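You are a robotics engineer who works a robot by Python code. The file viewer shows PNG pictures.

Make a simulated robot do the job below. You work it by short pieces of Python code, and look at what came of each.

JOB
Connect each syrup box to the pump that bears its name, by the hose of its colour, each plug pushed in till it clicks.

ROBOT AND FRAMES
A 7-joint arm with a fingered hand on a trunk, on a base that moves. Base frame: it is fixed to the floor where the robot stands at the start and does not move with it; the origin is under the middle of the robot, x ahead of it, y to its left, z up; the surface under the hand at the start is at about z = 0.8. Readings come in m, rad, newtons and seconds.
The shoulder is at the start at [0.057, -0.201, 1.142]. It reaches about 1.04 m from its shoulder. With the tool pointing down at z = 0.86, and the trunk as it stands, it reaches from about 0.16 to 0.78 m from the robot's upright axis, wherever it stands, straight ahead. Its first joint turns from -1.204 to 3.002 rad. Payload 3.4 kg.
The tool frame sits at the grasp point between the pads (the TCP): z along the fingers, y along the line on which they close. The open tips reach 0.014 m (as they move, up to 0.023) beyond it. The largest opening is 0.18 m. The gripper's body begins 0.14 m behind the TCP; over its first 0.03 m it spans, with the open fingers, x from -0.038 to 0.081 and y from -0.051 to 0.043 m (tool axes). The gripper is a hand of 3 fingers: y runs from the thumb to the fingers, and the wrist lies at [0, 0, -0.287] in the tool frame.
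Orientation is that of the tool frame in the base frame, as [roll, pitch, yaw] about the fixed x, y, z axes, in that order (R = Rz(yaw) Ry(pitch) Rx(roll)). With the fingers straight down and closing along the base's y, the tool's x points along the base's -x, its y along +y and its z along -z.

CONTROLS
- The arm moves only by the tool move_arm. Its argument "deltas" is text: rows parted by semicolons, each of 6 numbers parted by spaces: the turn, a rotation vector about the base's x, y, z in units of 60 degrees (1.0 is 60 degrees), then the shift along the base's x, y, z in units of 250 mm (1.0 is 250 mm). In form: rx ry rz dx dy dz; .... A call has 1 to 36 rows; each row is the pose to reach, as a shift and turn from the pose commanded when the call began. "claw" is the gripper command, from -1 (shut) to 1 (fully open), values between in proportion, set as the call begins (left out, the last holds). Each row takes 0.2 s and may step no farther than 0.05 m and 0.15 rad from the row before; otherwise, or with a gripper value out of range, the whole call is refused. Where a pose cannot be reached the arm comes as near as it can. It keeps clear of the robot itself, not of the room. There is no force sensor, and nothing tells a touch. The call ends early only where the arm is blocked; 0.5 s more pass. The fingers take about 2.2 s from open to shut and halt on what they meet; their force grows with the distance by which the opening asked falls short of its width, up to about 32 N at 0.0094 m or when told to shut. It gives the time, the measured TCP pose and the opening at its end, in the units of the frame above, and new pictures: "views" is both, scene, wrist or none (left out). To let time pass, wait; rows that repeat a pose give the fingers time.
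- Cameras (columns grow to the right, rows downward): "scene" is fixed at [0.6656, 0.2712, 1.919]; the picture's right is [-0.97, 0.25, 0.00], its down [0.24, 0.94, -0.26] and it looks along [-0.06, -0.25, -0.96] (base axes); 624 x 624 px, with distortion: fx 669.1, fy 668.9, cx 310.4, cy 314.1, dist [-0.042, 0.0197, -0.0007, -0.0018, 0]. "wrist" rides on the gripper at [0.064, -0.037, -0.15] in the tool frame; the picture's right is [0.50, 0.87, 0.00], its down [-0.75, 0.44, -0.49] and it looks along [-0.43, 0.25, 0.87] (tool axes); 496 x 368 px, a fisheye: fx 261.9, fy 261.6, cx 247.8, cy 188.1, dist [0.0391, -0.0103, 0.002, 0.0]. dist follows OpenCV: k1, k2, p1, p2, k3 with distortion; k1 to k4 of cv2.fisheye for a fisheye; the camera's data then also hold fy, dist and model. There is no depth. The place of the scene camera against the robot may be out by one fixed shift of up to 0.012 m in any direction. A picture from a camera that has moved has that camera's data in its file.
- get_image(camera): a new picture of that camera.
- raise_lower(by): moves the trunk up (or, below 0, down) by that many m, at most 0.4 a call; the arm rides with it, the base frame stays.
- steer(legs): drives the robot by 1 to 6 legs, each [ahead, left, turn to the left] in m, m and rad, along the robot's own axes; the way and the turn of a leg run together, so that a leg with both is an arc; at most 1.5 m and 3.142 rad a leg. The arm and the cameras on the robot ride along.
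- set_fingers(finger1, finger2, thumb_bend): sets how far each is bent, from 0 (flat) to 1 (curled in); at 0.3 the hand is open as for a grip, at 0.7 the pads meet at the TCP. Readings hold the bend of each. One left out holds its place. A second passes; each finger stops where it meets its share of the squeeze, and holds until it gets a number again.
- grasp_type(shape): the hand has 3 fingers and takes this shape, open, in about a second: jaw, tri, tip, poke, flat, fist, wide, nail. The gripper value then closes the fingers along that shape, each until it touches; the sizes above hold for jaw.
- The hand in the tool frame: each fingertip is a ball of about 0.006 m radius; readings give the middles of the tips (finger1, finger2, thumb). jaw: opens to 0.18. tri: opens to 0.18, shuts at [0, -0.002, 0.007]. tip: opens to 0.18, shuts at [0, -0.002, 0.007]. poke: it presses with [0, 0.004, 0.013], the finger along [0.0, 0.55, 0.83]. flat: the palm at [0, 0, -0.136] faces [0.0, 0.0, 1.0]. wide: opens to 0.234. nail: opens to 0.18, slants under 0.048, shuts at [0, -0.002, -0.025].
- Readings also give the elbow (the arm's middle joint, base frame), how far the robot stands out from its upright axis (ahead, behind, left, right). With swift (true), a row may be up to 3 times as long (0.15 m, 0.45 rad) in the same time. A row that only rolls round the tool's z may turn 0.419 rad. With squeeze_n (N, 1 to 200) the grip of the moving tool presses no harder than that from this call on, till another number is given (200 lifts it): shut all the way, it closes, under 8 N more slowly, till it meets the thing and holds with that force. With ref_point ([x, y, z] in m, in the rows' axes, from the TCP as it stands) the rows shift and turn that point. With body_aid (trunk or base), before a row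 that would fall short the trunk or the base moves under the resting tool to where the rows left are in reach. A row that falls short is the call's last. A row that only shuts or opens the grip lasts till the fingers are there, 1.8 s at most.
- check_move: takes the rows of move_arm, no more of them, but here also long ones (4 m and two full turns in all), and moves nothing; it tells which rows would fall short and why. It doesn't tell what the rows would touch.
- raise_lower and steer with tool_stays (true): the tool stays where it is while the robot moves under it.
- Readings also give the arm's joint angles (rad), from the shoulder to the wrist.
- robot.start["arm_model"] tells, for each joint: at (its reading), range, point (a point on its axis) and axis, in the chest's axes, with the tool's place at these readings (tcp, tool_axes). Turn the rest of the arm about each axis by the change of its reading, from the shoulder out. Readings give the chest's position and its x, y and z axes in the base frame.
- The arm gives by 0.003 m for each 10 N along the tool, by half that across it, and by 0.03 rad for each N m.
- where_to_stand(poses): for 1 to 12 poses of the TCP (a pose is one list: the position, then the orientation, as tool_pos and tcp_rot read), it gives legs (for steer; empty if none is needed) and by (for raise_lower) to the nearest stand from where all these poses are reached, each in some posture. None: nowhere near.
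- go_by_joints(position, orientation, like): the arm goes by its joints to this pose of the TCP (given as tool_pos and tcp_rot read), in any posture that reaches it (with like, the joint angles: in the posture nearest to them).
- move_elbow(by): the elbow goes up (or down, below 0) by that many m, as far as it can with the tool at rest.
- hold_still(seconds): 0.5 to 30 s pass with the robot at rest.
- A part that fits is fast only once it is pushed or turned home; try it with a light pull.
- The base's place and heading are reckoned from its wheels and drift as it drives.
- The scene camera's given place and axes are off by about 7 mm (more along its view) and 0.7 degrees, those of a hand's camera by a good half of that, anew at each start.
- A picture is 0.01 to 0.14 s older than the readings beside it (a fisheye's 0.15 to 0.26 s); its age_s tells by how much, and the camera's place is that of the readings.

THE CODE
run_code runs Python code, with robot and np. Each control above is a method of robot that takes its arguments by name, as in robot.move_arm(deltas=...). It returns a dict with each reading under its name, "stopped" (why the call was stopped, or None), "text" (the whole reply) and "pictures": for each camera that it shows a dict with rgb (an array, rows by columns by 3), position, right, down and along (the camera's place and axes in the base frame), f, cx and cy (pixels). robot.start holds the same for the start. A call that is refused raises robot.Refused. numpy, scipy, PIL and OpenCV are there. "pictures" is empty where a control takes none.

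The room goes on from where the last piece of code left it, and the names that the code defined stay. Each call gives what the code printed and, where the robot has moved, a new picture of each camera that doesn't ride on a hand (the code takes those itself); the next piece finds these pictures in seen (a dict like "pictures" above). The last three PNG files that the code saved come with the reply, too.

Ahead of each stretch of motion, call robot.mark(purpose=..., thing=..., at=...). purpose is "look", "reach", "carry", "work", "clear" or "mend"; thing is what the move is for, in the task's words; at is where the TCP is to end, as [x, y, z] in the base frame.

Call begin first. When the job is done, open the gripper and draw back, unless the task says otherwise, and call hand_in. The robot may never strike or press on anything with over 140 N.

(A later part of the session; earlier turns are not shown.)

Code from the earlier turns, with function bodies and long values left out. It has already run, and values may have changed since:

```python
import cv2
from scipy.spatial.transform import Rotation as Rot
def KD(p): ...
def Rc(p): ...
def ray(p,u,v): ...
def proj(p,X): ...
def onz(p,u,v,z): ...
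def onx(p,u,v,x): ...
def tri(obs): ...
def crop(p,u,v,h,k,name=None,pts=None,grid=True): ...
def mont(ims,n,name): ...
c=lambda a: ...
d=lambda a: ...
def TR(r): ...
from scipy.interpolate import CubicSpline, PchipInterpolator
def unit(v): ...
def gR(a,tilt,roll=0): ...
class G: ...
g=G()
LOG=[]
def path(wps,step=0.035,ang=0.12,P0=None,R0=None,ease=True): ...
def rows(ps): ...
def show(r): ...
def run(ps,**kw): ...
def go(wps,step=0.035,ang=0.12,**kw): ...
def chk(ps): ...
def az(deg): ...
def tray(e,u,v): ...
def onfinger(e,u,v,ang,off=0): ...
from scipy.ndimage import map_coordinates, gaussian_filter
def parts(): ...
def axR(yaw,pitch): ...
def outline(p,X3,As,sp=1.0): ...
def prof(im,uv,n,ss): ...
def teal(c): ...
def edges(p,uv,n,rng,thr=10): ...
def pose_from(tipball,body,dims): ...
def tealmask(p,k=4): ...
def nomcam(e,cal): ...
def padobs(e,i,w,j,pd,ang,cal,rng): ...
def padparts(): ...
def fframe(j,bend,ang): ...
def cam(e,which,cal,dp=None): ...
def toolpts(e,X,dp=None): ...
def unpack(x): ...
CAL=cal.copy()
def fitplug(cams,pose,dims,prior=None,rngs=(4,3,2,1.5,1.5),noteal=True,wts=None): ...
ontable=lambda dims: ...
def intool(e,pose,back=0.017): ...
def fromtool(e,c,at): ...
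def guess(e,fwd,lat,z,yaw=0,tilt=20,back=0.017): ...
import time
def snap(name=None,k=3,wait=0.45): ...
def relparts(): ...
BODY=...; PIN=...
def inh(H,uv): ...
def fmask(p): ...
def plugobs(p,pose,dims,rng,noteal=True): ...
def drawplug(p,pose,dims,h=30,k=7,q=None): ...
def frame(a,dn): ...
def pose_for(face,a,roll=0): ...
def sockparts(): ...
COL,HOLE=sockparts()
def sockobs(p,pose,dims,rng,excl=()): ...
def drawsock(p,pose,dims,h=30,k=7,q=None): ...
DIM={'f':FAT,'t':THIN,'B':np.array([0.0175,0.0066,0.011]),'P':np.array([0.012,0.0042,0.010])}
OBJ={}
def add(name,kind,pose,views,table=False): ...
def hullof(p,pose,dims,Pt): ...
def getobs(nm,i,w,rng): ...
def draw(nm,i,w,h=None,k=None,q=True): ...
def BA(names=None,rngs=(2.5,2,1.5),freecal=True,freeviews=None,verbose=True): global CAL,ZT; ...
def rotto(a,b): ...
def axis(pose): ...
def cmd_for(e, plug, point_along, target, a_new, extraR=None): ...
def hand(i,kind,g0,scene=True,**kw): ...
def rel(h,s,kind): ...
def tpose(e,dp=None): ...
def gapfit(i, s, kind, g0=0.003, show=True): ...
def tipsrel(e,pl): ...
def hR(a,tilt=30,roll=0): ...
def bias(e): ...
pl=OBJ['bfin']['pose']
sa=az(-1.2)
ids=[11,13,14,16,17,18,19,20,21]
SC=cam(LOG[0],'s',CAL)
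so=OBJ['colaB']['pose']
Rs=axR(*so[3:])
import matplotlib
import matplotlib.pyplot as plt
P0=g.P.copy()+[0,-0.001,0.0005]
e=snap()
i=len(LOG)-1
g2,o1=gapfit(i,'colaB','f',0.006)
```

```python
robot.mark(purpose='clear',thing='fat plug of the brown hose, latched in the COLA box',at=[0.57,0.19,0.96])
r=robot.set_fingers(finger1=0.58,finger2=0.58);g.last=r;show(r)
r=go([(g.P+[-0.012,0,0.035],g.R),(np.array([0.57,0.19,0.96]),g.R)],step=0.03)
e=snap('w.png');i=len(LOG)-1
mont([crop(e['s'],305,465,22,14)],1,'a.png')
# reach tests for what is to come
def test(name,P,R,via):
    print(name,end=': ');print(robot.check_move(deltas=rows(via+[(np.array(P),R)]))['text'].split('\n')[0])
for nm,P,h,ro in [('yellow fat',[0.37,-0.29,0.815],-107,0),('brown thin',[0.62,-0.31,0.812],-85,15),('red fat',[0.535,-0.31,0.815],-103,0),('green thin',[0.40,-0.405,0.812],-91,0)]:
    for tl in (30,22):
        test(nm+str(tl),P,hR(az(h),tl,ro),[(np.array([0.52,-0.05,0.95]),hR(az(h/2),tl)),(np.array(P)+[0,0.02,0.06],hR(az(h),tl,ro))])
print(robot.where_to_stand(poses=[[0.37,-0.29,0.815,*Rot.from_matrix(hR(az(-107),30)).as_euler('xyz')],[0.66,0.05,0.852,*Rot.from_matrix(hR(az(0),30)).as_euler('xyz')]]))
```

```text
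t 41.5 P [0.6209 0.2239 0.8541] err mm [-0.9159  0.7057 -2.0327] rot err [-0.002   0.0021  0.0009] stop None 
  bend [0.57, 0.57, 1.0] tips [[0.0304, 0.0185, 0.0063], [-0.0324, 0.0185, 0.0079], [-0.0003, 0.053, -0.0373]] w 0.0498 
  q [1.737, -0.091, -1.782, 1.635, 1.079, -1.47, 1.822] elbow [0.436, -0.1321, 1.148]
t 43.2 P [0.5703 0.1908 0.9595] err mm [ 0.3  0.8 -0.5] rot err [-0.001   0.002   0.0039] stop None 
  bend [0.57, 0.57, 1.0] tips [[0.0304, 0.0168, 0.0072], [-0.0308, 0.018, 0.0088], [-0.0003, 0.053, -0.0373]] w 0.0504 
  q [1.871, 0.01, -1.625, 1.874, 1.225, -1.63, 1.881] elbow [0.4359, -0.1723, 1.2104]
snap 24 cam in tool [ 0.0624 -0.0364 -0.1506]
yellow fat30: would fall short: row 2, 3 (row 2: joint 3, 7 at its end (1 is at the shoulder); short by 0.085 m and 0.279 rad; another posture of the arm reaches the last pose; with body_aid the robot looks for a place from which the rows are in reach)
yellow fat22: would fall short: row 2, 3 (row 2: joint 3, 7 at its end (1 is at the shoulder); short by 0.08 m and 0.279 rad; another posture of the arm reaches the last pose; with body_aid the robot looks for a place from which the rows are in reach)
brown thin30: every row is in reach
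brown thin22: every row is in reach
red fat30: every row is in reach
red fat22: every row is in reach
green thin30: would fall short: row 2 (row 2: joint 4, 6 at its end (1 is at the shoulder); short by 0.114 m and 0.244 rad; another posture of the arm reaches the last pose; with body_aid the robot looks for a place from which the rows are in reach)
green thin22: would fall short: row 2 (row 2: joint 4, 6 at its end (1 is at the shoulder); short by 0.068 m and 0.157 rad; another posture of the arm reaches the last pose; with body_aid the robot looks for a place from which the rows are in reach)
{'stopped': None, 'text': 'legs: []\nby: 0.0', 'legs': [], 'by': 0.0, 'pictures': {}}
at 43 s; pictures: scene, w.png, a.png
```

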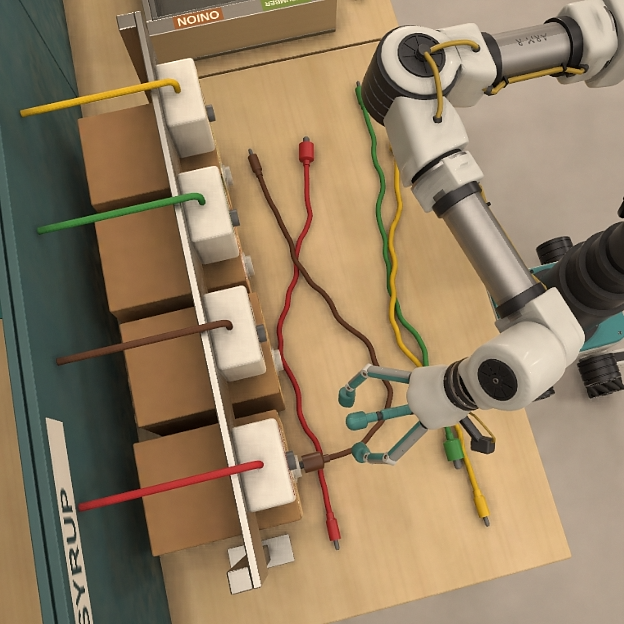

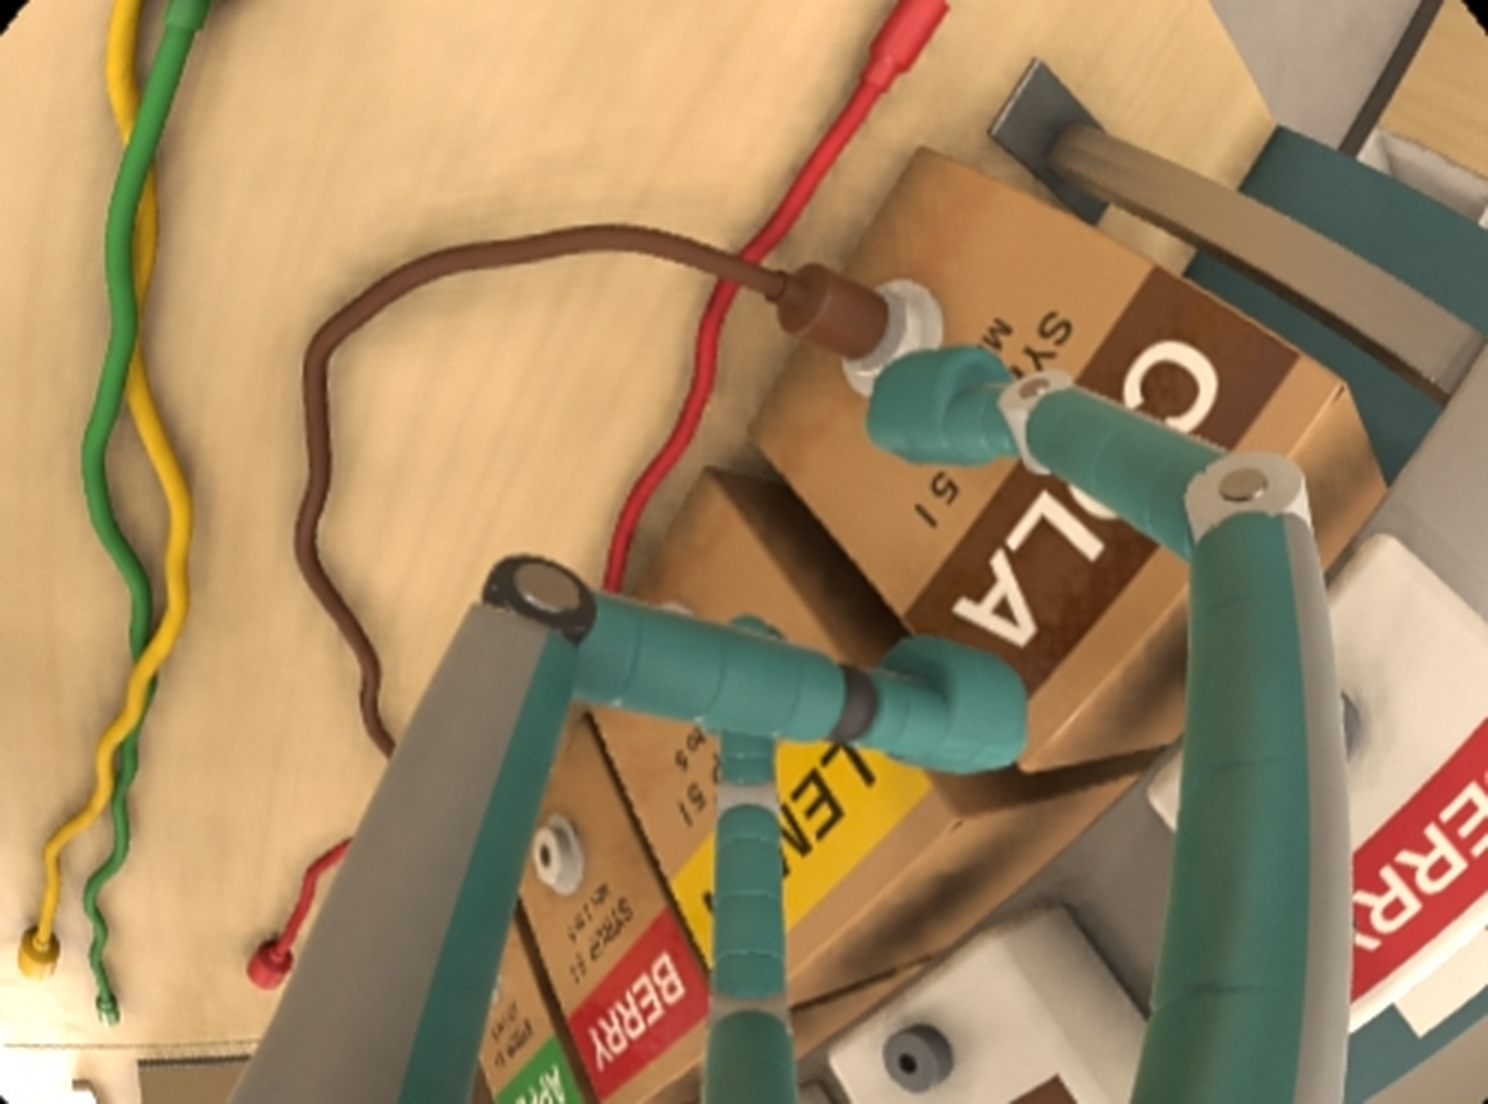

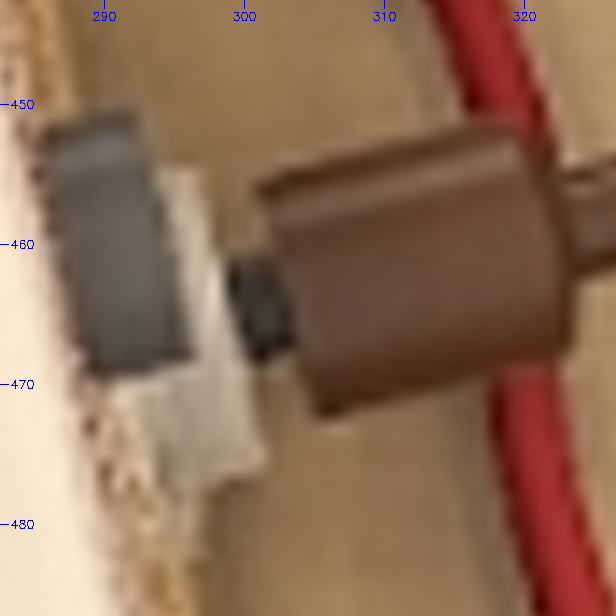

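```python
_po=plugobs
def plugobs_body(p,pose,dims,rng,noteal=True):
    A,n,q=_po(p,pose,dims,rng,noteal);k=(A[:,0,3]==0)&(A[:,1,2]==0)&(A[:,2,2]==0);return A[k],n[k],q[k]
def getobs(nm,i,w,rng):
    o=OBJ[nm];p=cam(LOG[i],w,CAL)
    if o['kind'] in 'ft': return (plugobs_body if o.get('nopin') else plugobs)(p,o['pose'],DIM[o['kind']],rng)
    ex=[]
    if nm=='colaB' and w=='s': ex=[hullof(p,OBJ['berryP']['pose'],DIM['P'],COL)]
    if 'h%d'%i in OBJ:
        h=OBJ['h%d'%i];ex+=[hullof(p,h['pose'],DIM[h['kind']],Pt) for Pt in (BODY,PIN)]
    return sockobs(p,o['pose'],DIM[o['kind']],rng,ex)
OBJ['bfin']['nopin']=True
add('bfin2','f',OBJ['bfin']['pose'],[(24,'w'),(24,'s')]);OBJ['bfin2']['nopin']=True
OBJ['rt']['views'].append((24,'w'))
BA(['bfin','bfin2','rt'],freecal=False,freeviews=[24]);rel('bfin','colaB','f');rel('bfin2','colaB','f')
mont([draw('bfin2',24,'w'),draw('bfin2',24,'s'),crop(LOG[18]['s'],311,463,20,12),crop(LOG[24]['s'],311,463,20,12)],4,'a.png')
```

```text
rms px 0.31639521706017065 686
24 [ 0.0012 -0.002  -0.0012  0.0011  0.0002  0.0007]
bfin [0.6761 0.2215 0.8504] [-0.7  0.2] sd [0.2 0.2 0.5] [0.5 1.3]
bfin2 [0.6752 0.2217 0.8565] [ 2.9 26.6] sd [0.7 0.3 1.4] [1.1 3.2]
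rt [0.6535 0.3449 0.809 ] [88.4 -0. ] sd [0.1 0.2 0.2] [0.4 0.6]
face [-5.2  0.7  0.3] pin ball [5.9 0.8 0.4] tip gap -11.9 yaw,pitch [1.  0.2]
face [-6.1  0.8  6.4] pin ball [ 3.8  1.6 11.4] tip gap -9.2 yaw,pitch [ 4.5 26.6]
at 43 s; pictures: a.png
```

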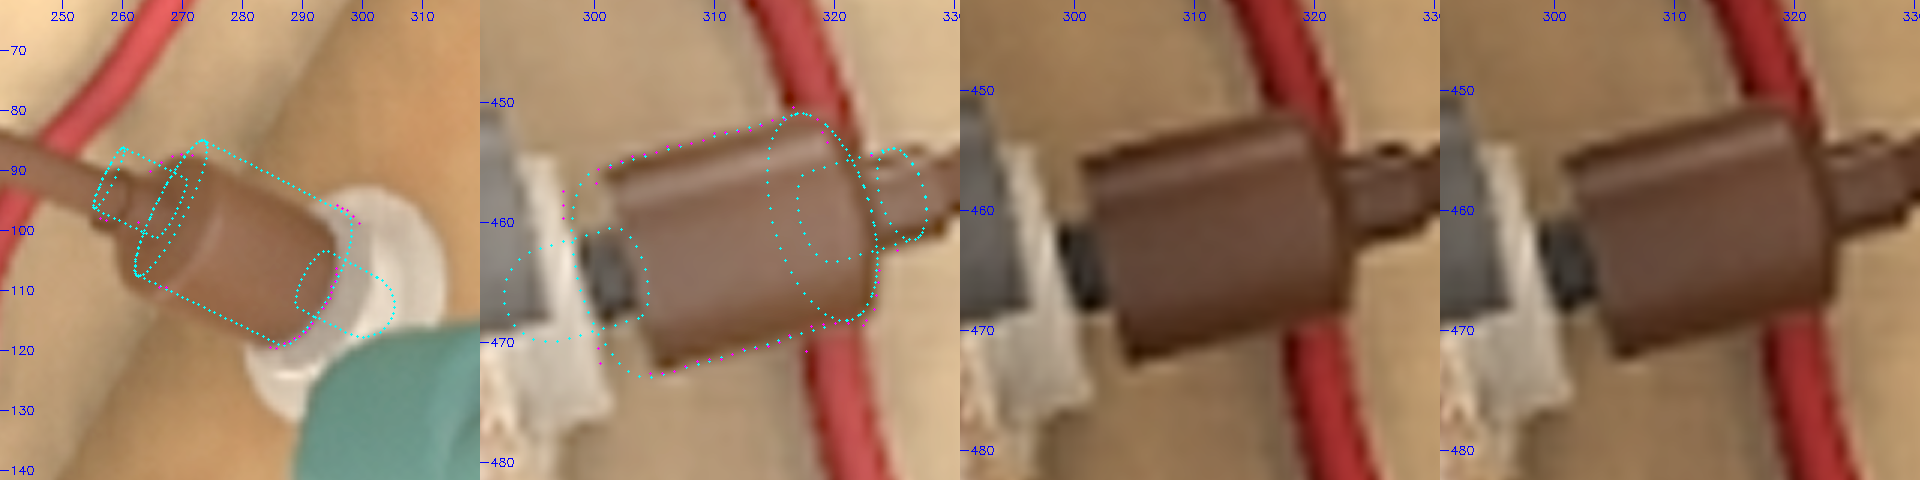

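```python
del OBJ['bfin2'];OBJ['rt']['views'].remove((24,'w'));LOG[24]['dp']=np.zeros(6)
AM=robot.start['arm_model'];Q0=np.array(AM['at']);QR=np.array(AM['range']);AP=np.array(AM['point']);AA=np.array([unit(a) for a in AM['axis']])
T0=np.array(AM['tcp']);TA=np.array(AM['tool_axes']).T
def chest(r=None):
    r=r or g.last;return np.array(r['chest position']),np.array(r['chest axes']).T
def fk(q,ch):
    R=np.eye(3);t=np.zeros(3);pts=[];axs=[]
    for j in range(7):
        pts.append(R@AP[j]+t);axs.append(R@AA[j]);Rj=Rot.from_rotvec(AA[j]*(q[j]-Q0[j])).as_matrix();t=t+R@(AP[j]-Rj@AP[j]);R=R@Rj
    cp,cR=ch;return cp+cR@(R@T0+t),cR@R@TA,np.array(pts)@cR.T+cp,np.array(axs)@cR.T
P,R,pts,_=fk(g.last['joint angles'],chest());print(P,g.last['tool_pos'],Rot.from_matrix(R@TR(g.last)[1].T).as_rotvec(),pts)
def ik(P,R,q,ch,iters=60,center=0.0):
    q=np.array(q,float)
    for _ in range(iters):
        p,r,pts,axs=fk(q,ch);er=np.r_[P-p,0.3*Rot.from_matrix(R@r.T).as_rotvec()]
        J=np.vstack([np.cross(axs,p-pts).T,0.3*axs.T]);Ji=J.T@np.linalg.inv(J@J.T+1e-5*np.eye(6));dq=Ji@er
        if center:
            u=(q-QR.mean(1))/(0.5*np.diff(QR)[:,0]);dq+=-(np.eye(7)-Ji@J)@(u**7)*center
        m=np.abs(dq).max();q=q+dq*min(1,0.2/max(m,1e-9))
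    return q,np.linalg.norm(er),np.minimum(q-QR[:,0],QR[:,1]-q)
cp,cR=chest()
for nm,P,h,ro in [('yellow fat',[0.37,-0.29,0.815],-107,0),('green thin',[0.40,-0.405,0.812],-91,0),('brown thin',[0.62,-0.31,0.812],-85,15),('red fat',[0.535,-0.31,0.815],-103,0)]:
  for sh in ([0,0,0],[0,0,0.1],[0,0,0.2],[-0.1,0,0],[-0.1,0,0.1],[0,0.15,0],[0,0.15,0.1]):
    ch=(cp+sh,cR);q=np.array(g.last['joint angles'])
    for Pp,Rp in path([(np.array([0.52,-0.05,0.95]),hR(az(h/2),25)),(np.array(P),hR(az(h),25,ro))],step=0.045,ang=0.14):q,er,mg=ik(Pp,Rp,q,ch,6,0.1)
    q,er,mg=ik(Pp,Rp,q,ch,60,0.1);print(nm,sh,q.round(2),'err %.3f margin %.2f j%d'%(er,mg.min(),mg.argmin()+1))
```

```text
[0.5678 0.1907 0.9631] [0.5703, 0.1908, 0.9595] [ 0.0014 -0.0043  0.0002] [[ 0.0568 -0.1281  1.1442]
 [ 0.0568 -0.203   1.1441]
 [ 0.1704 -0.2041  1.1646]
 [ 0.4361 -0.1748  1.2108]
 [ 0.4351 -0.0569  1.2042]
 [ 0.4236  0.1932  1.2115]
 [ 0.4512  0.1928  1.1639]]
yellow fat [0, 0, 0] [ 1.85  1.   -1.98  2.51  1.5  -1.77  3.38] err 0.000 margin -0.38 j7
yellow fat [0, 0, 0.1] [ 1.08  0.99 -1.47  2.4   1.09 -1.97  3.28] err 0.000 margin -0.28 j7
yellow fat [0, 0, 0.2] [ 0.46  0.78 -1.01  2.17  0.61 -2.06  2.95] err 0.000 margin -0.05 j6
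yellow fat [-0.1, 0, 0] [ 1.88  0.87 -1.99  2.2   1.52 -1.71  3.18] err 0.000 margin -0.18 j7
yellow fat [-0.1, 0, 0.1] [ 1.33  0.88 -1.63  2.1   1.19 -1.84  3.14] err 0.000 margin -0.13 j7
yellow fat [0, 0.15, 0] [ 1.64  1.42 -1.78  2.45  1.26 -1.83  2.91] err 0.000 margin 0.07 j4
yellow fat [0, 0.15, 0.1] [ 1.15  1.35 -1.57  2.33  1.01 -1.71  2.93] err 0.000 margin 0.07 j7
green thin [0, 0, 0] [ 1.63  1.33 -1.81  2.48  1.16 -1.81  2.76] err 0.000 margin 0.03 j4
green thin [0, 0, 0.1] [ 1.15  1.27 -1.6   2.36  0.89 -1.72  2.76] err 0.000 margin 0.15 j4
green thin [0, 0, 0.2] [ 0.69  1.14 -1.31  2.16  0.66 -1.66  2.69] err 0.000 margin 0.31 j7
green thin [-0.1, 0, 0] [ 1.71  1.14 -1.85  2.18  1.22 -1.74  2.65] err 0.000 margin 0.27 j6
green thin [-0.1, 0, 0.1] [ 1.32  1.1  -1.65  2.07  1.   -1.68  2.64] err 0.000 margin 0.33 j6
green thin [0, 0.15, 0] [ 1.49  1.6  -1.66  2.29  1.05 -1.64  2.32] err 0.000 margin 0.22 j4
green thin [0, 0.15, 0.1] [ 1.18  1.52 -1.63  2.18  0.88 -1.45  2.42] err 0.000 margin 0.33 j4
brown thin [0, 0, 0] [ 1.49  0.9  -1.63  2.04  0.94 -1.71  2.7 ] err 0.000 margin 0.29 j6
brown thin [0, 0, 0.1] [ 1.09  0.83 -1.38  1.91  0.66 -1.69  2.61] err 0.000 margin 0.31 j6
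brown thin [0, 0, 0.2] [ 0.77  0.68 -1.14  1.7   0.39 -1.61  2.47] err 0.000 margin 0.40 j6
brown thin [-0.1, 0, 0] [ 1.53  0.72 -1.63  1.66  0.96 -1.61  2.53] err 0.000 margin 0.40 j6
brown thin [-0.1, 0, 0.1] [ 1.23  0.65 -1.44  1.53  0.73 -1.56  2.47] err 0.000 margin 0.44 j6
brown thin [0, 0.15, 0] [ 1.47  1.16 -1.61  1.96  0.91 -1.52  2.42] err 0.000 margin 0.49 j6
brown thin [0, 0.15, 0.1] [ 1.14  1.09 -1.44  1.85  0.72 -1.42  2.44] err 0.000 margin 0.57 j7
red fat [0, 0, 0] [ 1.84  0.83 -1.96  2.01  1.47 -1.71  2.97] err 0.000 margin 0.03 j7
red fat [0, 0, 0.1] [ 1.42  0.82 -1.7   1.91  1.19 -1.76  2.94] err 0.000 margin 0.06 j7
red fat [0, 0, 0.2] [ 1.    0.73 -1.39  1.73  0.88 -1.79  2.8 ] err 0.000 margin 0.20 j7
red fat [-0.1, 0, 0] [ 1.8   0.65 -1.94  1.61  1.48 -1.67  2.75] err 0.000 margin 0.25 j7
red fat [-0.1, 0, 0.1] [ 1.5   0.63 -1.75  1.52  1.25 -1.67  2.74] err 0.000 margin 0.26 j7
red fat [0, 0.15, 0] [ 1.74  1.11 -1.85  1.94  1.29 -1.73  2.64] err 0.000 margin 0.28 j6
red fat [0, 0.15, 0.1] [ 1.38  1.07 -1.66  1.84  1.11 -1.65  2.64] err 0.000 margin 0.36 j6
at 43 s; pictures: none, as the robot has not moved
```

```python
SC=cam(LOG[0],'s',CAL)
tr={'brown':[(1082,1324),(1050,1248),(1020,1190),(985,1140),(960,1080),(925,1018),(875,975),(845,912),(795,860),(785,790),(760,740),(745,660),(745,600),(720,545),(690,500),(661,458),(632,408)],
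'red':[(766,355),(767,410),(768,480),(775,540),(750,600),(738,660),(738,700),(720,750),(700,820),(703,890),(735,950),(750,1030),(790,1105),(803,1160),(805,1210),(823,1283),(838,1350)],
'green':[(1140,1148),(1120,1075),(1100,1000),(1068,935),(1058,870),(1035,830),(1000,790),(975,720),(965,630),(946,520),(957,465),(935,390),(932,340),(911,270),(898,215)],
'yellow':[(993,330),(993,385),(995,470),(999,520),(980,590),(985,670),(980,790),(1003,865),(1055,920),(1085,1000),(1120,1035),(1148,1080),(1165,1150),(1190,1225),(1211,1290)]}
NN=71
def resample(P,n):
    s=np.r_[0,np.cumsum(np.linalg.norm(np.diff(P,axis=0),axis=1))];f=CubicSpline(s,P);Q=f(np.linspace(0,s[-1],600));s=np.r_[0,np.cumsum(np.linalg.norm(np.diff(Q,axis=0),axis=1))]
    return np.stack([np.interp(np.linspace(0,s[-1],n),s,Q[:,k]) for k in range(3)],1),s[-1]
HN=list(tr);X0=[]
for k in HN:
    Q,L=resample(np.array([onz(SC,c(u),c(v),0.807) for u,v in tr[k]]),NN);X0.append(Q);print(k,L)
X0=np.array(X0)  # node 0: fat face, node -1: thin face
from scipy.spatial import cKDTree
class Sim:
    def __init__(s,X,lg=0.068,mu=0.7):
        s.X=X.copy();s.V=np.zeros_like(X);s.L=np.linalg.norm(np.diff(X,axis=1),axis=2);s.mu=mu;s.pin={}
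        s.m=np.ones(NN)*0.0005;s.m[:4]=0.003;s.m[-4:]=0.002;s.rad=np.ones(NN)*0.0045;s.rad[:4]=0.0137;s.rad[-4:]=0.009
        s.kb=np.ones(NN-2)*0.49*lg**3/0.01**3;s.kb[:3]*=8;s.kb[-3:]*=8;s.log=[]
        s.X[...,2]=np.maximum(s.X[...,2],0.8+s.rad);s.L=np.linalg.norm(np.diff(s.X,axis=1),axis=2)
    def copy(s):
        import copy;return copy.deepcopy(s)
    def end(s,h,end):
        a,b=(0,4) if end=='f' else (-1,-5);return s.X[h,a].copy(),unit(s.X[h,a]-s.X[h,b])
    def run(s,T,mover=None,dt=2e-4):
        n=int(T/dt);hid=np.repeat(np.arange(4),NN);nid=np.tile(np.arange(NN),4);rad=np.tile(s.rad,4)+0.001;m=s.m[None,:,None]
        for it in range(n):
            X=s.X;V=s.V
            if mover and it%5==0: s.pin[mover[0]]=mover[1](min(1,it/n*1.1))
            if it%25==0:
                pr=cKDTree(X.reshape(-1,3)).query_pairs(0.026,output_type='ndarray');pr=pr[(hid[pr[:,0]]!=hid[pr[:,1]])|(np.abs(nid[pr[:,0]]-nid[pr[:,1]])>5)];pa,pb_=pr.T;rr=rad[pa]+rad[pb_]
            F=np.zeros_like(X);F[...,2]-=s.m*9.81
            D=X[:,1:]-X[:,:-1];l=np.sqrt((D*D).sum(2));t=D/l[...,None];f=(1500*(l-s.L))[...,None]*t+0.05*(V[:,1:]-V[:,:-1]);F[:,:-1]+=f;F[:,1:]-=f
            k=(t[:,1:]-t[:,:-1])*(s.kb*0.01)[None,:,None];gt=np.zeros_like(t);gt[:,1:]+=k;gt[:,:-1]-=k;gt-=t*(gt*t).sum(2)[...,None];F[:,1:]-=gt;F[:,:-1]+=gt
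            if len(pa):
                Xf=X.reshape(-1,3);dd=Xf[pa]-Xf[pb_];dl=np.sqrt((dd*dd).sum(1));o=dl<rr
                if o.any():
                    nn=dd[o]/dl[o,None];fn=200*(rr[o]-dl[o]);Vf=V.reshape(-1,3);rv=Vf[pa[o]]-Vf[pb_[o]];ff=nn*fn[:,None]-rv*np.minimum(0.3,0.2*fn/(np.linalg.norm(rv,axis=1)+1e-6))[:,None]
                    Ff=F.reshape(-1,3);np.add.at(Ff,pa[o],ff);np.add.at(Ff,pb_[o],-ff)
            V+=F/m*dt;V*=1-3*dt
            pen=0.8+s.rad-(X[...,2]+V[...,2]*dt);ct=(pen>0)&(X[...,0]>0.292)&(X[...,1]<0.465)&(X[...,2]>0.79)
            dv=np.where(ct,np.minimum(pen/dt,np.maximum(-V[...,2],0)+0.02),0);V[...,2]+=dv;vt=np.sqrt(V[...,0]**2+V[...,1]**2)+1e-9;V[...,:2]*=np.maximum(0,1-s.mu*dv/vt)[...,None]
            X+=V*dt;w=X[...,0]>0.688;X[w,0]=0.688;V[w,0]=0
            for (h,en),(p,a) in s.pin.items():
                ix=slice(0,5) if en=='f' else slice(-1,-6,-1);X[h,ix]=p-np.outer(np.arange(5)*s.L[h].mean(),a);V[h,ix]=0
    def move(s,h,en,wps,speed=0.2):
        h=HN.index(h);p,a=s.end(h,en);Ps=np.array([p]+[w[0] for w in wps]);hs=np.array([np.degrees(np.arctan2(a[1],a[0]))]+[w[1] for w in wps])
        t=np.r_[0,np.cumsum(np.linalg.norm(np.diff(Ps,axis=0),axis=1)+np.abs(np.diff(hs))*0.001)];fp=PchipInterpolator(t/t[-1],np.c_[Ps,hs])
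        def f(u): v=fp(u);return v[:3],az(v[3])
        s.run(t[-1]/speed+0.3,((h,en),f));s.log.append(s.X.copy())
COLS=[(110,60,40),(210,40,40),(40,140,50),(230,180,0)]
def plotX(X,title='',extra=None,sc=520):
    im=np.full((int(0.52*sc)+int(0.33*sc),int(1.08*sc),3),255,np.uint8);f=lambda p:(int((0.53-p[1])*sc),int((0.74-p[0])*sc));f2=lambda p:(int((0.53-p[1])*sc),int(0.52*sc+(1.1-p[2])*sc))
    cv2.rectangle(im,f([0.69,0.465]),f([0.292,-0.55]),(200,200,200),1)
    segs=sorted([(X[h,i,2],h,i) for h in range(4) for i in range(NN-1)])
    for z,h,i in segs:cv2.line(im,f(X[h,i]),f(X[h,i+1]),COLS[h],12 if i<3 else 8 if i>NN-5 else 3)
    for x_,h,i in sorted([(-X[h,i,0],h,i) for h in range(4) for i in range(NN-1)]):cv2.line(im,f2(X[h,i]),f2(X[h,i+1]),COLS[h],3)
    if extra is not None:
        for p in extra:cv2.circle(im,f(p),2,(0,0,255),-1)
    cv2.putText(im,title,(5,14),0,0.5,(0,0,0),1);return im
Xs=X0.copy();Xs[0,:,2]+=0.012
for h,(y0,y1) in ((3,(-0.12,0.03)),(2,(0.10,0.2))):Xs[h,(Xs[h,:,1]>y0)&(Xs[h,:,1]<y1),2]+=0.012
obsb=np.array([onz(SC,u,v,z) for u,v,z in [(335,457,0.85),(352,452,0.84),(375,432,0.82),(388,400,0.806),(386,382,0.806),(372,358,0.806),(368,343,0.806),(345,322,0.806),(328,293,0.806),(300,268,0.81),(284,225,0.806),(265,187,0.806),(251,151,0.806)]])
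ims=[];t0=time.time()
for lg,mu in ((0.05,0.7),(0.068,0.7),(0.085,0.7)):
    sm=Sim(Xs,lg,mu);sm.run(0.3);sm.move('brown','f',[([0.53,0.30,0.895],55),([0.585,0.232,0.878],12),([0.616,0.221,0.855],0),([0.676,0.221,0.8504],0)]);ims.append(plotX(sm.X,str(lg),obsb))
print(time.time()-t0);mont(ims,3,'a.png')
```

```text
brown 0.7283180462176989
red 0.7286569461436371
green 0.7251408882893581
yellow 0.7270356352881392
17.707406282424927
at 43 s; pictures: a.png
```

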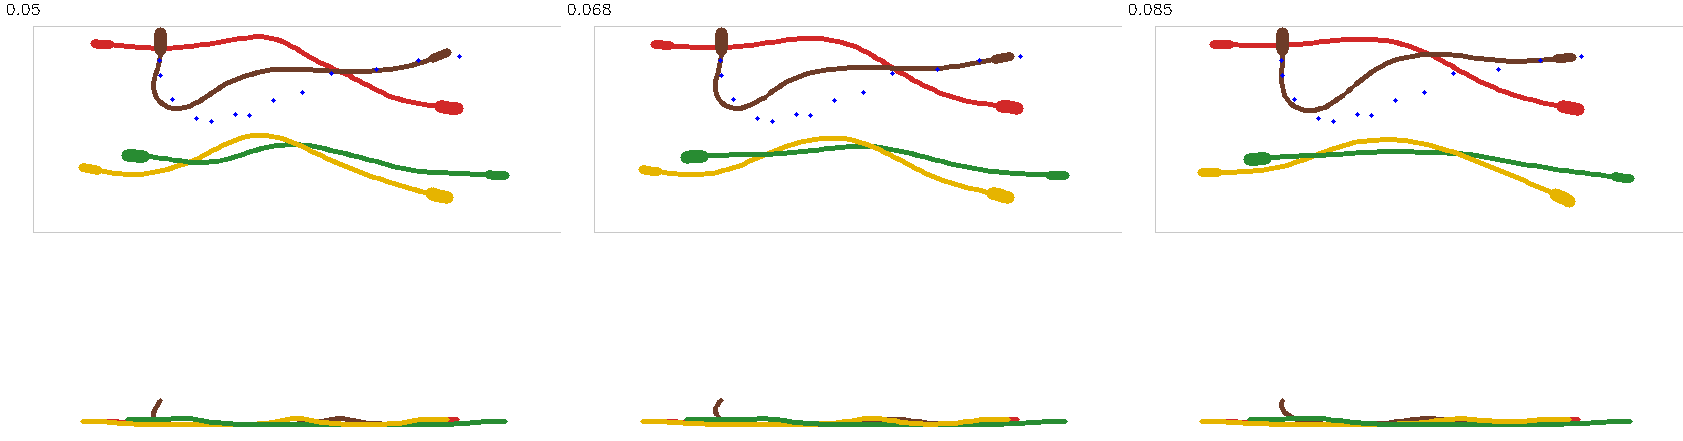

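```python
import inspect
src_run='''
def run(s,T,mover=None,dt=2e-4):
    n=int(T/dt);hid=np.repeat(np.arange(4),NN);nid=np.tile(np.arange(NN),4);rad=np.tile(s.rad,4)+0.001;m=s.m[None,:,None]
    for it in range(n):
        X=s.X;V=s.V
        if mover and it%5==0: s.pin[mover[0]]=mover[1](min(1,it/n*1.1))
        if it%25==0:
            pr=cKDTree(X.reshape(-1,3)).query_pairs(0.026,output_type='ndarray');pr=pr[(hid[pr[:,0]]!=hid[pr[:,1]])|(np.abs(nid[pr[:,0]]-nid[pr[:,1]])>5)];pa,pb_=pr.T;rr=rad[pa]+rad[pb_]
        F=np.zeros_like(X);F[...,2]-=s.m*9.81
        D=X[:,1:]-X[:,:-1];l=np.sqrt((D*D).sum(2));t=D/l[...,None];f=(1500*(l-s.L))[...,None]*t+0.05*(V[:,1:]-V[:,:-1]);F[:,:-1]+=f;F[:,1:]-=f
        k=(t[:,1:]-t[:,:-1]);tm=0.5*(t[:,1:]+t[:,:-1]);k[...,0]+=K0*tm[...,1];k[...,1]-=K0*tm[...,0]
        k*=(s.kb*0.01)[None,:,None];gt=np.zeros_like(t);gt[:,1:]+=k;gt[:,:-1]-=k;gt-=t*(gt*t).sum(2)[...,None];F[:,1:]-=gt;F[:,:-1]+=gt
        if len(pa):
            Xf=X.reshape(-1,3);dd=Xf[pa]-Xf[pb_];dl=np.sqrt((dd*dd).sum(1));o=dl<rr
            if o.any():
                nn=dd[o]/dl[o,None];fn=200*(rr[o]-dl[o]);Vf=V.reshape(-1,3);rv=Vf[pa[o]]-Vf[pb_[o]];ff=nn*fn[:,None]-rv*np.minimum(0.3,0.1*fn/(np.linalg.norm(rv,axis=1)+1e-6))[:,None]
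                Ff=F.reshape(-1,3);np.add.at(Ff,pa[o],ff);np.add.at(Ff,pb_[o],-ff)
        V+=F/m*dt;V*=1-3*dt
        pen=0.8+s.rad-(X[...,2]+V[...,2]*dt);ct=(pen>0)&(X[...,0]>0.292)&(X[...,1]<0.465)&(X[...,2]>0.79)
        dv=np.where(ct,np.minimum(pen/dt,np.maximum(-V[...,2],0)+0.02),0);V[...,2]+=dv;vt=np.sqrt(V[...,0]**2+V[...,1]**2)+1e-9;V[...,:2]*=np.maximum(0,1-s.mu*dv/vt)[...,None]
        X+=V*dt;w=X[...,0]>0.688;X[w,0]=0.688;V[w,0]=0
        for (h,en),(p,a) in s.pin.items():
            ix=slice(0,5) if en=='f' else slice(-1,-6,-1);X[h,ix]=p-np.outer(np.arange(5)*s.L[h].mean(),a);V[h,ix]=0
'''
exec(src_run);Sim.run=run
def run(ps,**kw):
    for i in range(0,len(ps),36):
        ch=ps[i:i+36]; r=robot.move_arm(deltas=rows(ch),**kw); kw.pop('claw',None)
        g.P,g.R=np.array(ch[-1][0]),ch[-1][1]; g.last=r
        if r['stopped']: print('STOPPED',r['text']); break
    show(r); return r
Dd=np.diff(X0,axis=1);K0=np.diff(np.unwrap(np.arctan2(Dd[...,1],Dd[...,0]),axis=1),axis=1);K0[:,:4]=0;K0[:,-4:]=0
Xs=X0.copy();Xs[0,:,2]+=0.012*np.exp(-((Xs[0,:,1]+0.13)/0.08)**2)
for h,y0,w_ in ((3,-0.04,0.07),(2,0.16,0.06)):Xs[h,:,2]+=0.012*np.exp(-((Xs[h,:,1]-y0)/w_)**2)
ims=[];SM={}
for lg,mu in ((0.068,0.2),(0.085,0.2),(0.1,0.2),(0.085,0.1),(0.1,0.4),(0.12,0.4)):
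    sm=Sim(Xs,lg,mu);sm.run(0.3);sm.move('brown','f',[([0.53,0.30,0.895],55),([0.585,0.232,0.878],12),([0.616,0.221,0.855],0),([0.676,0.221,0.8504],0)]);ims.append(plotX(sm.X,str((lg,mu)),obsb)[:250]);SM[lg,mu]=sm
mont(ims,3,'a.png')
```

```text
at 43 s; pictures: a.png
```

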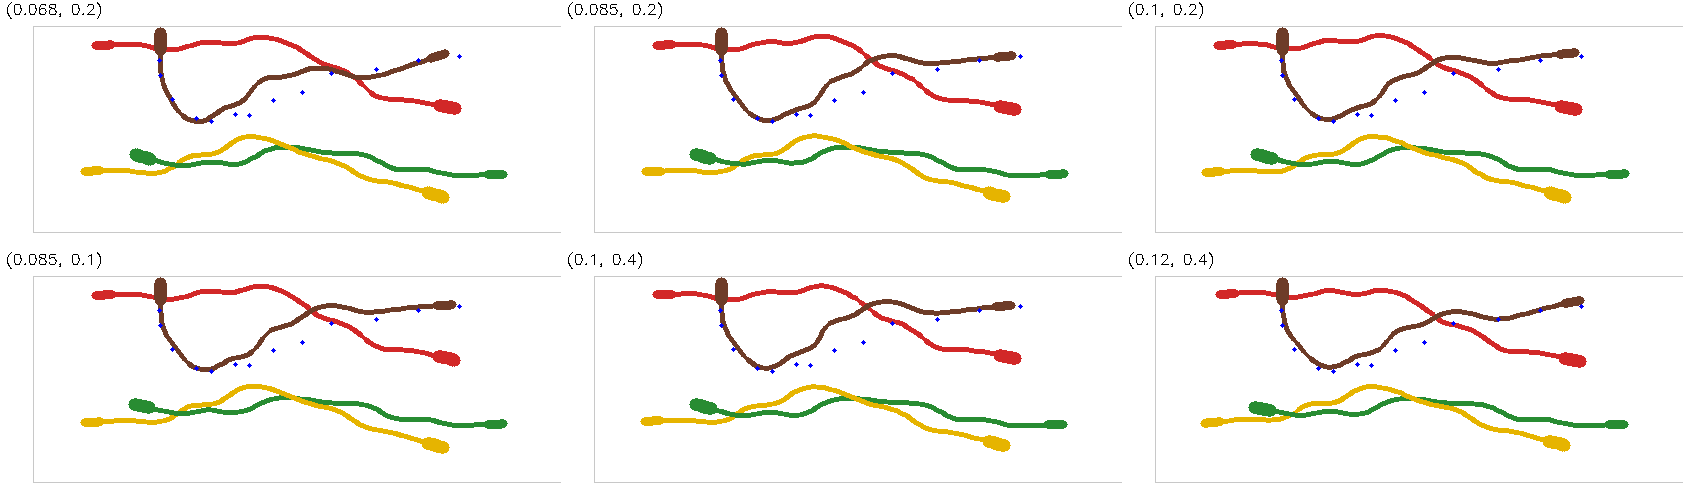

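```python
base=SM[0.085,0.2].copy()
Q,L=resample(np.vstack([[0.676,0.221,0.8504],[0.646,0.221,0.8504],obsb]),NN);print(L,obsb[-1]);base.X[0]=Q;base.X[0,:,2]+=0.008*np.exp(-((Q[:,1]+0.13)/0.05)**2);base.run(0.4)
def here(sm,h,en,dz=0.04):
    p,a=sm.end(HN.index(h),en);return (p+[0,0,dz],np.degrees(np.arctan2(a[1],a[0])))
BX={'yellow':[0.664,0.050,0.8504],'red':[0.674,-0.119,0.8504],'green':[0.673,-0.29,0.8504]}
PX_={'red':[0.678,0.221,1.053],'brown':[0.678,0.055,1.053],'green':[0.678,-0.11,1.053],'yellow':[0.678,-0.275,1.053]}
def fin(P):return [(np.array(P)-[0.05,0,0],0),(np.array(P),0)]
MV={'yf':('yellow','f',[([0.45,-0.28,0.90],-50),([0.56,-0.14,0.92],20),([0.59,0.0,0.89],30)]+fin(BX['yellow'])),
'bt':('brown','t',[([0.57,-0.25,0.95],-55),([0.56,-0.08,1.05],-15)]+fin(PX_['brown'])),
'rf':('red','f',[([0.56,-0.26,0.89],-55),([0.59,-0.15,0.88],-10)]+fin(BX['red'])),
'rt':('red','t',[([0.56,0.33,0.88],75),([0.52,0.29,1.0],35)]+fin(PX_['red'])),
'gf':('green','f',[([0.50,0.2,0.95],30),([0.56,0.0,0.97],-35),([0.58,-0.22,0.92],-35)]+fin(BX['green'])),
'gt':('green','t',[([0.45,-0.36,0.93],-55),([0.54,-0.2,1.05],-15)]+fin(PX_['green'])),
'yt':('yellow','t',[([0.42,0.3,0.97],50),([0.45,0.05,1.10],-20),([0.54,-0.2,1.08],-25)]+fin(PX_['yellow']))}
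def seq(order,b=None):
    sm=(b or base).copy();ims=[]
    for k in order:
        h,en,w=MV[k];sm.move(h,en,[here(sm,h,en)]+w,0.25);ims.append(plotX(sm.X,k,sc=440))
    return sm,ims
t0=time.time()
s1,i1=seq(['bt','rf','yf','rt']);s2,i2=seq(['yf','bt','rf','rt']);print(time.time()-t0)
mont(i1+i2,4,'a.png')
```

```text
0.7343646583101204 [ 0.632  -0.3527  0.806 ]
44.132670640945435
at 43 s; pictures: a.png
```

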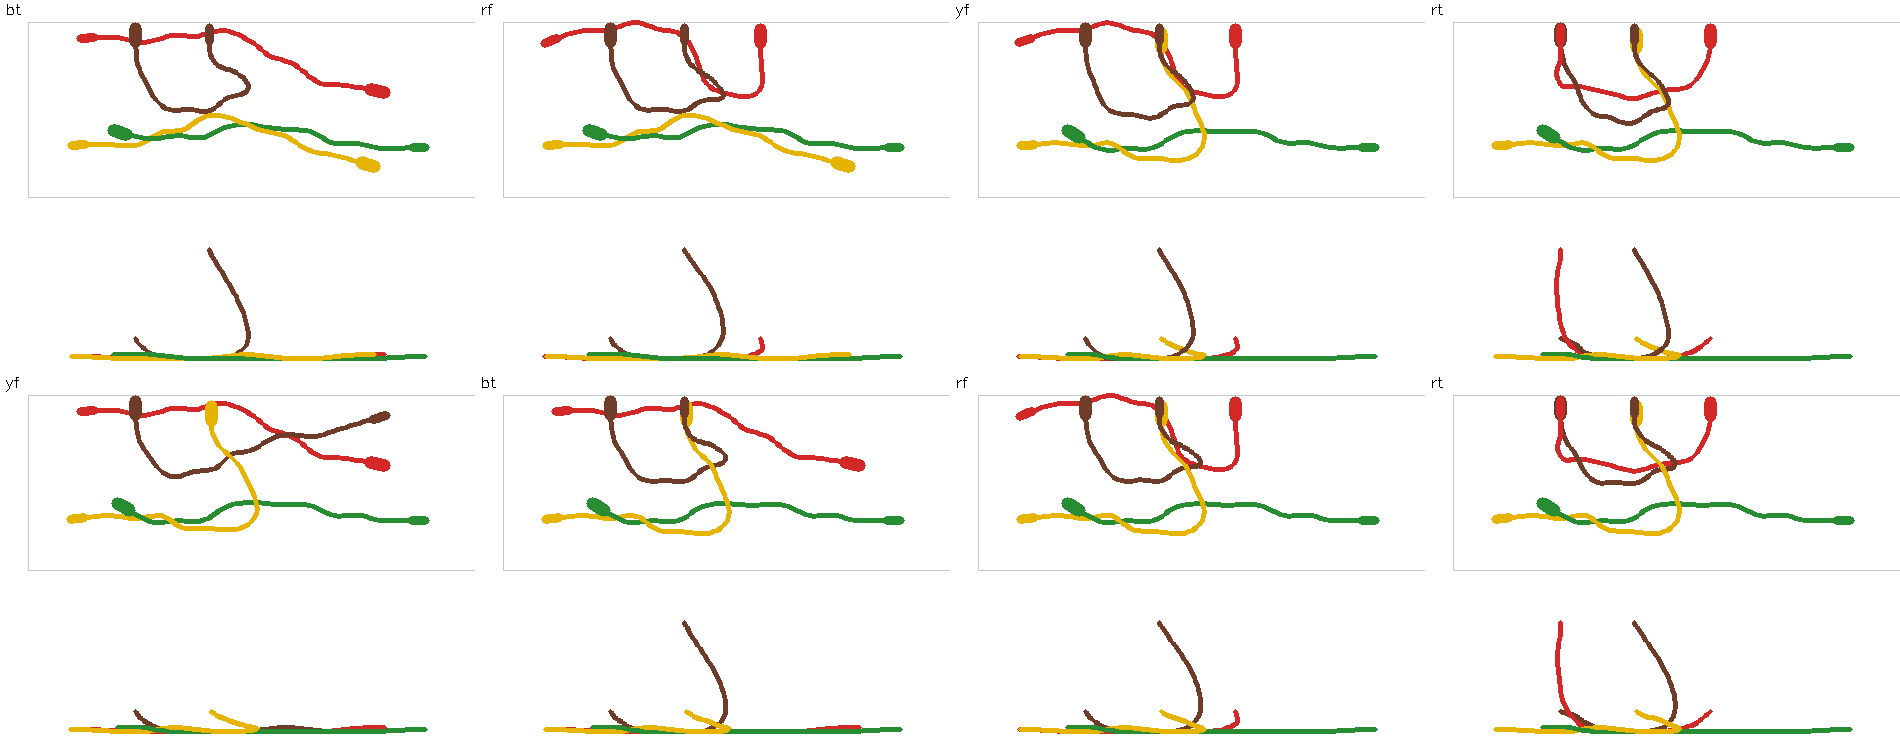

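```python
def swivel(P,R,q,ch):
    out=[]
    for sg in (1,-1):
        qq=q.copy();prev=None
        for _ in range(45):
            p,r,pts,axs=fk(qq,ch);J=np.vstack([np.cross(axs,p-pts).T,0.3*axs.T]);nv=np.linalg.svd(J)[2][-1]
            nv=nv*(np.sign(nv@prev) if prev is not None else sg*np.sign(nv[0]));prev=nv
            qq,er,mg=ik(P,R,qq+0.06*nv,ch,3);out.append((mg.min(),qq.copy(),fk(qq,ch)[2][3]))
    return out
cp,cR=chest()
for sh in ([0,0,0.15],[0,0,0.22],[0,0,0.28],[-0.05,0.15,0.1],[-0.05,0.15,0.2]):
  for tl,ro in ((20,0),(28,0),(28,10),(28,-10)):
    P=np.array([0.37,-0.29,0.815]);h=-107;ch=(cp+sh,cR);q=np.array(g.last['joint angles'])
    for Pp,Rp in path([(np.array([0.52,-0.05,0.95]),hR(az(h/2),25)),(P,hR(az(h),tl,ro))],step=0.045,ang=0.14):q,er,mg=ik(Pp,Rp,q,ch,4,0.1)
    o=swivel(Pp,Rp,q,ch);b=max(o,key=lambda t:t[0]);print(sh,tl,ro,'best margin %.2f'%b[0],b[1].round(2),b[2].round(2),'n ok',sum(t[0]>0.02 for t in o))
```

```text
[0, 0, 0.15] 20 0 best margin -0.03 [ 0.53  0.9  -0.98  2.33  0.78 -2.04  3.02] [ 0.18 -0.49  1.06] n ok 0
[0, 0, 0.15] 28 0 best margin -0.12 [ 0.68  0.85 -1.18  2.27  0.82 -2.13  3.12] [ 0.21 -0.47  1.07] n ok 0
[0, 0, 0.15] 28 10 best margin -0.15 [ 0.56  0.83 -1.16  2.33  0.54 -2.16  3.14] [ 0.19 -0.47  1.04] n ok 0
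[0, 0, 0.15] 28 -10 best margin -0.07 [ 0.83  0.86 -1.24  2.17  1.07 -2.07  3.08] [ 0.24 -0.48  1.09] n ok 0
[0, 0, 0.22] 20 0 best margin 0.07 [ 0.41  0.83 -0.98  2.17  0.61 -1.93  2.93] [ 0.15 -0.47  1.1 ] n ok 6
[0, 0, 0.22] 28 0 best margin -0.03 [ 0.56  0.78 -1.17  2.11  0.64 -2.02  3.03] [ 0.19 -0.45  1.1 ] n ok 0
[0, 0, 0.22] 28 10 best margin 0.20 [-0.06 -0.16 -0.18  1.95 -0.72 -1.81  1.9 ] [ 0.02 -0.14  0.99] n ok 10
[0, 0, 0.22] 28 -10 best margin 0.01 [ 0.71  0.8  -1.25  2.02  0.9  -1.98  2.99] [ 0.23 -0.46  1.13] n ok 0
[0, 0, 0.28] 20 0 best margin 0.21 [ 0.01 -0.18 -0.03  1.82 -0.53 -1.8   1.79] [ 0.05 -0.13  1.04] n ok 41
[0, 0, 0.28] 28 0 best margin 0.21 [ 0.03 -0.19 -0.09  1.72 -0.66 -1.8   1.85] [ 0.05 -0.13  1.05] n ok 22
[0, 0, 0.28] 28 10 best margin 0.30 [-0.08 -0.08 -0.22  1.81 -0.64 -1.71  2.05] [ 0.01 -0.16  1.04] n ok 40
[0, 0, 0.28] 28 -10 best margin 0.10 [ 0.6   0.72 -1.21  1.86  0.76 -1.91  2.9 ] [ 0.21 -0.43  1.16] n ok 9
[-0.05, 0.15, 0.1] 20 0 best margin 0.24 [ 0.75  1.26 -1.02  2.2   1.02 -1.76  2.76] [ 0.1  -0.41  1.14] n ok 47
[-0.05, 0.15, 0.1] 28 0 best margin 0.15 [ 0.96  1.2  -1.28  2.18  0.98 -1.86  2.85] [ 0.14 -0.4   1.14] n ok 28
[-0.05, 0.15, 0.1] 28 10 best margin 0.11 [ 0.6   1.18 -0.98  2.28  0.71 -1.9   2.88] [ 0.1 -0.4  1.1] n ok 15
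[-0.05, 0.15, 0.1] 28 -10 best margin 0.22 [ 1.36  1.16 -1.68  2.06  1.24 -1.79  2.78] [ 0.18 -0.39  1.18] n ok 33
[-0.05, 0.15, 0.2] 20 0 best margin 0.32 [ 0.46  1.09 -0.88  2.02  0.78 -1.69  2.68] [ 0.09 -0.38  1.16] n ok 51
[-0.05, 0.15, 0.2] 28 0 best margin 0.23 [ 0.65  1.06 -1.13  1.99  0.76 -1.77  2.78] [ 0.13 -0.37  1.17] n ok 33
[-0.05, 0.15, 0.2] 28 10 best margin 0.21 [ 0.34  0.99 -0.85  2.06  0.45 -1.8   2.78] [ 0.08 -0.36  1.12] n ok 39
[-0.05, 0.15, 0.2] 28 -10 best margin 0.28 [ 0.98  1.05 -1.45  1.88  1.03 -1.72  2.73] [ 0.17 -0.37  1.2 ] n ok 41
at 43 s; pictures: none, as the robot has not moved
```

```python
TP=[('yf',[0.37,-0.29,0.815],-107,28,0),('yB',[0.645,0.05,0.852],0,28,0),('bt',[0.63,-0.325,0.812],-88,28,15),('bP',[0.655,0.055,1.055],0,28,0),('rf',[0.535,-0.31,0.815],-103,28,0),('rB',[0.655,-0.119,0.852],0,28,18),
('rt',[0.65,0.37,0.812],100,28,-15),('rP',[0.655,0.221,1.055],0,28,0),('gf',[0.44,0.25,0.815],70,28,0),('gB',[0.655,-0.29,0.852],0,28,0),('gt',[0.40,-0.405,0.812],-91,28,0),('gP',[0.655,-0.11,1.055],0,28,0),('yt',[0.41,0.35,0.812],92,28,0),('yP',[0.655,-0.275,1.055],0,28,0)]
for sh in ([0,0.2,0.12],[0,0.2,0.2],[-0.05,0.15,0.15],[-0.05,0.22,0.1],[-0.05,0.22,0.16],[-0.1,0.15,0.1],[-0.1,0.22,0.1],[0,0.28,0.15]):
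    ch=(cp+sh,cR);o=[]
    for nm,P,h,tl,ro in TP:
        q=np.array(g.last['joint angles'])
        for Pp,Rp in path([(np.array(P),hR(az(h),tl,ro))],step=0.045,ang=0.14)[::2]+[(np.array(P),hR(az(h),tl,ro))]:q,er,mg=ik(Pp,Rp,q,ch,3,0.1)
        q,er,mg=ik(Pp,Rp,q,ch,40,0.15);o.append('%s %.2f/j%d%s'%(nm,mg.min(),mg.argmin()+1,'!' if er>0.002 else ''))
    print(sh,' '.join(o))
```

```text
[0, 0.2, 0.12] yf 0.16/j7 yB 0.47/j4 bt 0.60/j7 bP 0.37/j4 rf 0.39/j6 rB 0.60/j4 rt 0.67/j2 rP 0.54/j4 gf 0.22/j4 gB 0.74/j4 gt 0.44/j4 gP 0.40/j4 yt 0.37/j4 yP 0.61/j4
[0, 0.2, 0.2] yf 0.17/j7 yB 0.61/j4 bt 0.60/j7 bP 0.39/j4 rf 0.47/j7 rB 0.73/j4 rt -0.10/j3 rP 0.55/j4 gf 0.39/j4 gB 0.87/j4 gt 0.55/j7 gP 0.41/j4 yt 0.52/j4 yP 0.62/j4
[-0.05, 0.15, 0.15] yf 0.13/j7 yB 0.71/j4 bt 0.62/j7 bP 0.57/j4 rf 0.38/j6 rB 0.75/j4 rt 0.43/j2 rP 0.62/j6 gf 0.45/j4 gB 0.87/j4 gt 0.54/j4 gP 0.54/j4 yt 0.63/j4 yP 0.70/j4
[-0.05, 0.22, 0.1] yf 0.26/j7 yB 0.60/j4 bt 0.69/j6 bP 0.54/j4 rf 0.41/j6 rB 0.76/j4 rt 0.64/j2 rP 0.60/j6 gf 0.29/j4 gB 0.93/j4 gt 0.58/j4 gP 0.59/j4 yt 0.44/j4 yP 0.78/j6
[-0.05, 0.22, 0.16] yf 0.26/j7 yB 0.69/j4 bt 0.71/j7 bP 0.54/j4 rf 0.47/j6 rB 0.84/j4 rt 0.60/j2 rP 0.63/j6 gf 0.40/j4 gB 0.92/j3 gt 0.68/j4 gP 0.59/j4 yt 0.53/j4 yP 0.82/j4
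[-0.1, 0.15, 0.1] yf 0.16/j7 yB 0.82/j6 bt 0.62/j6 bP 0.65/j6 rf 0.38/j6 rB 0.87/j4 rt 0.33/j2 rP 0.60/j2 gf 0.51/j4 gB 0.95/j3 gt 0.48/j6 gP 0.71/j6 yt 0.69/j2 yP 0.78/j6
[-0.1, 0.22, 0.1] yf 0.32/j7 yB 0.78/j4 bt 0.73/j6 bP 0.67/j6 rf 0.44/j6 rB 0.95/j4 rt 0.53/j2 rP 0.63/j6 gf 0.43/j4 gB 0.97/j3 gt 0.59/j6 gP 0.74/j6 yt 0.58/j4 yP 0.80/j6
[0, 0.28, 0.15] yf 0.32/j7 yB 0.51/j4 bt 0.71/j7 bP 0.36/j4 rf 0.52/j6 rB 0.75/j4 rt 0.74/j3 rP 0.43/j4 gf 0.22/j4 gB 0.92/j3 gt 0.66/j4 gP 0.48/j4 yt 0.32/j4 yP 0.78/j4
at 43 s; pictures: none, as the robot has not moved
```

```python
robot.mark(purpose='reach',thing='fat plug of the yellow (LEMON) hose',at=[0.37,-0.29,0.815])
r=robot.steer(legs=[[-0.08,0.22,0]],tool_stays=True);print(r['text'])
if not r['stopped']:
    r=robot.raise_lower(by=0.12,tool_stays=True);print(r['text'])
g.last=r;g.P,g.R=TR(r)
```

```text
time: 48.4
tool_pos: [0.5665, 0.195, 0.9599]
tcp_rot: [2.62, 0.003, 1.553]
grip_width: 0.0504
shape: fingers
bend: [0.57, 0.57, 1.0]
fingertips: [[0.0304, 0.0168, 0.0072], [-0.0308, 0.018, 0.0088], [-0.0003, 0.053, -0.0373]]
joint angles: [1.866, 0.55, -1.649, 2.086, 1.176, -1.508, 1.578]
elbow: [0.3124, -0.1495, 1.1981]
trunk travel left (down, up): [-0.249, 0.293]
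robot x, y, heading: [-0.0833, 0.2232, 0.001]
stands out: [0.685, 0.282, 0.257, 0.445]
chest position: [-0.0427, 0.2193, 1.1429]
chest axes: [[0.9917, 0.0034, -0.1282], [-0.0031, 1.0, 0.0029], [0.1282, -0.0025, 0.9917]]
time: 50.9
tool_pos: [0.5666, 0.1965, 0.9594]
tcp_rot: [2.621, 0.003, 1.553]
grip_width: 0.0504
shape: fingers
bend: [0.57, 0.57, 1.0]
fingertips: [[0.0304, 0.0168, 0.0072], [-0.0308, 0.018, 0.0088], [-0.0003, 0.053, -0.0373]]
joint angles: [1.606, 0.517, -1.817, 1.972, 0.944, -1.339, 1.609]
elbow: [0.2952, -0.1398, 1.2571]
trunk travel left (down, up): [-0.369, 0.173]
robot x, y, heading: [-0.0833, 0.2232, 0.001]
stands out: [0.685, 0.282, 0.257, 0.44]
chest position: [-0.0723, 0.2185, 1.2643]
chest axes: [[0.9996, 0.0031, -0.0293], [-0.0031, 1.0, 0.0032], [0.0293, -0.0031, 0.9996]]
at 51 s; pictures: scene
```

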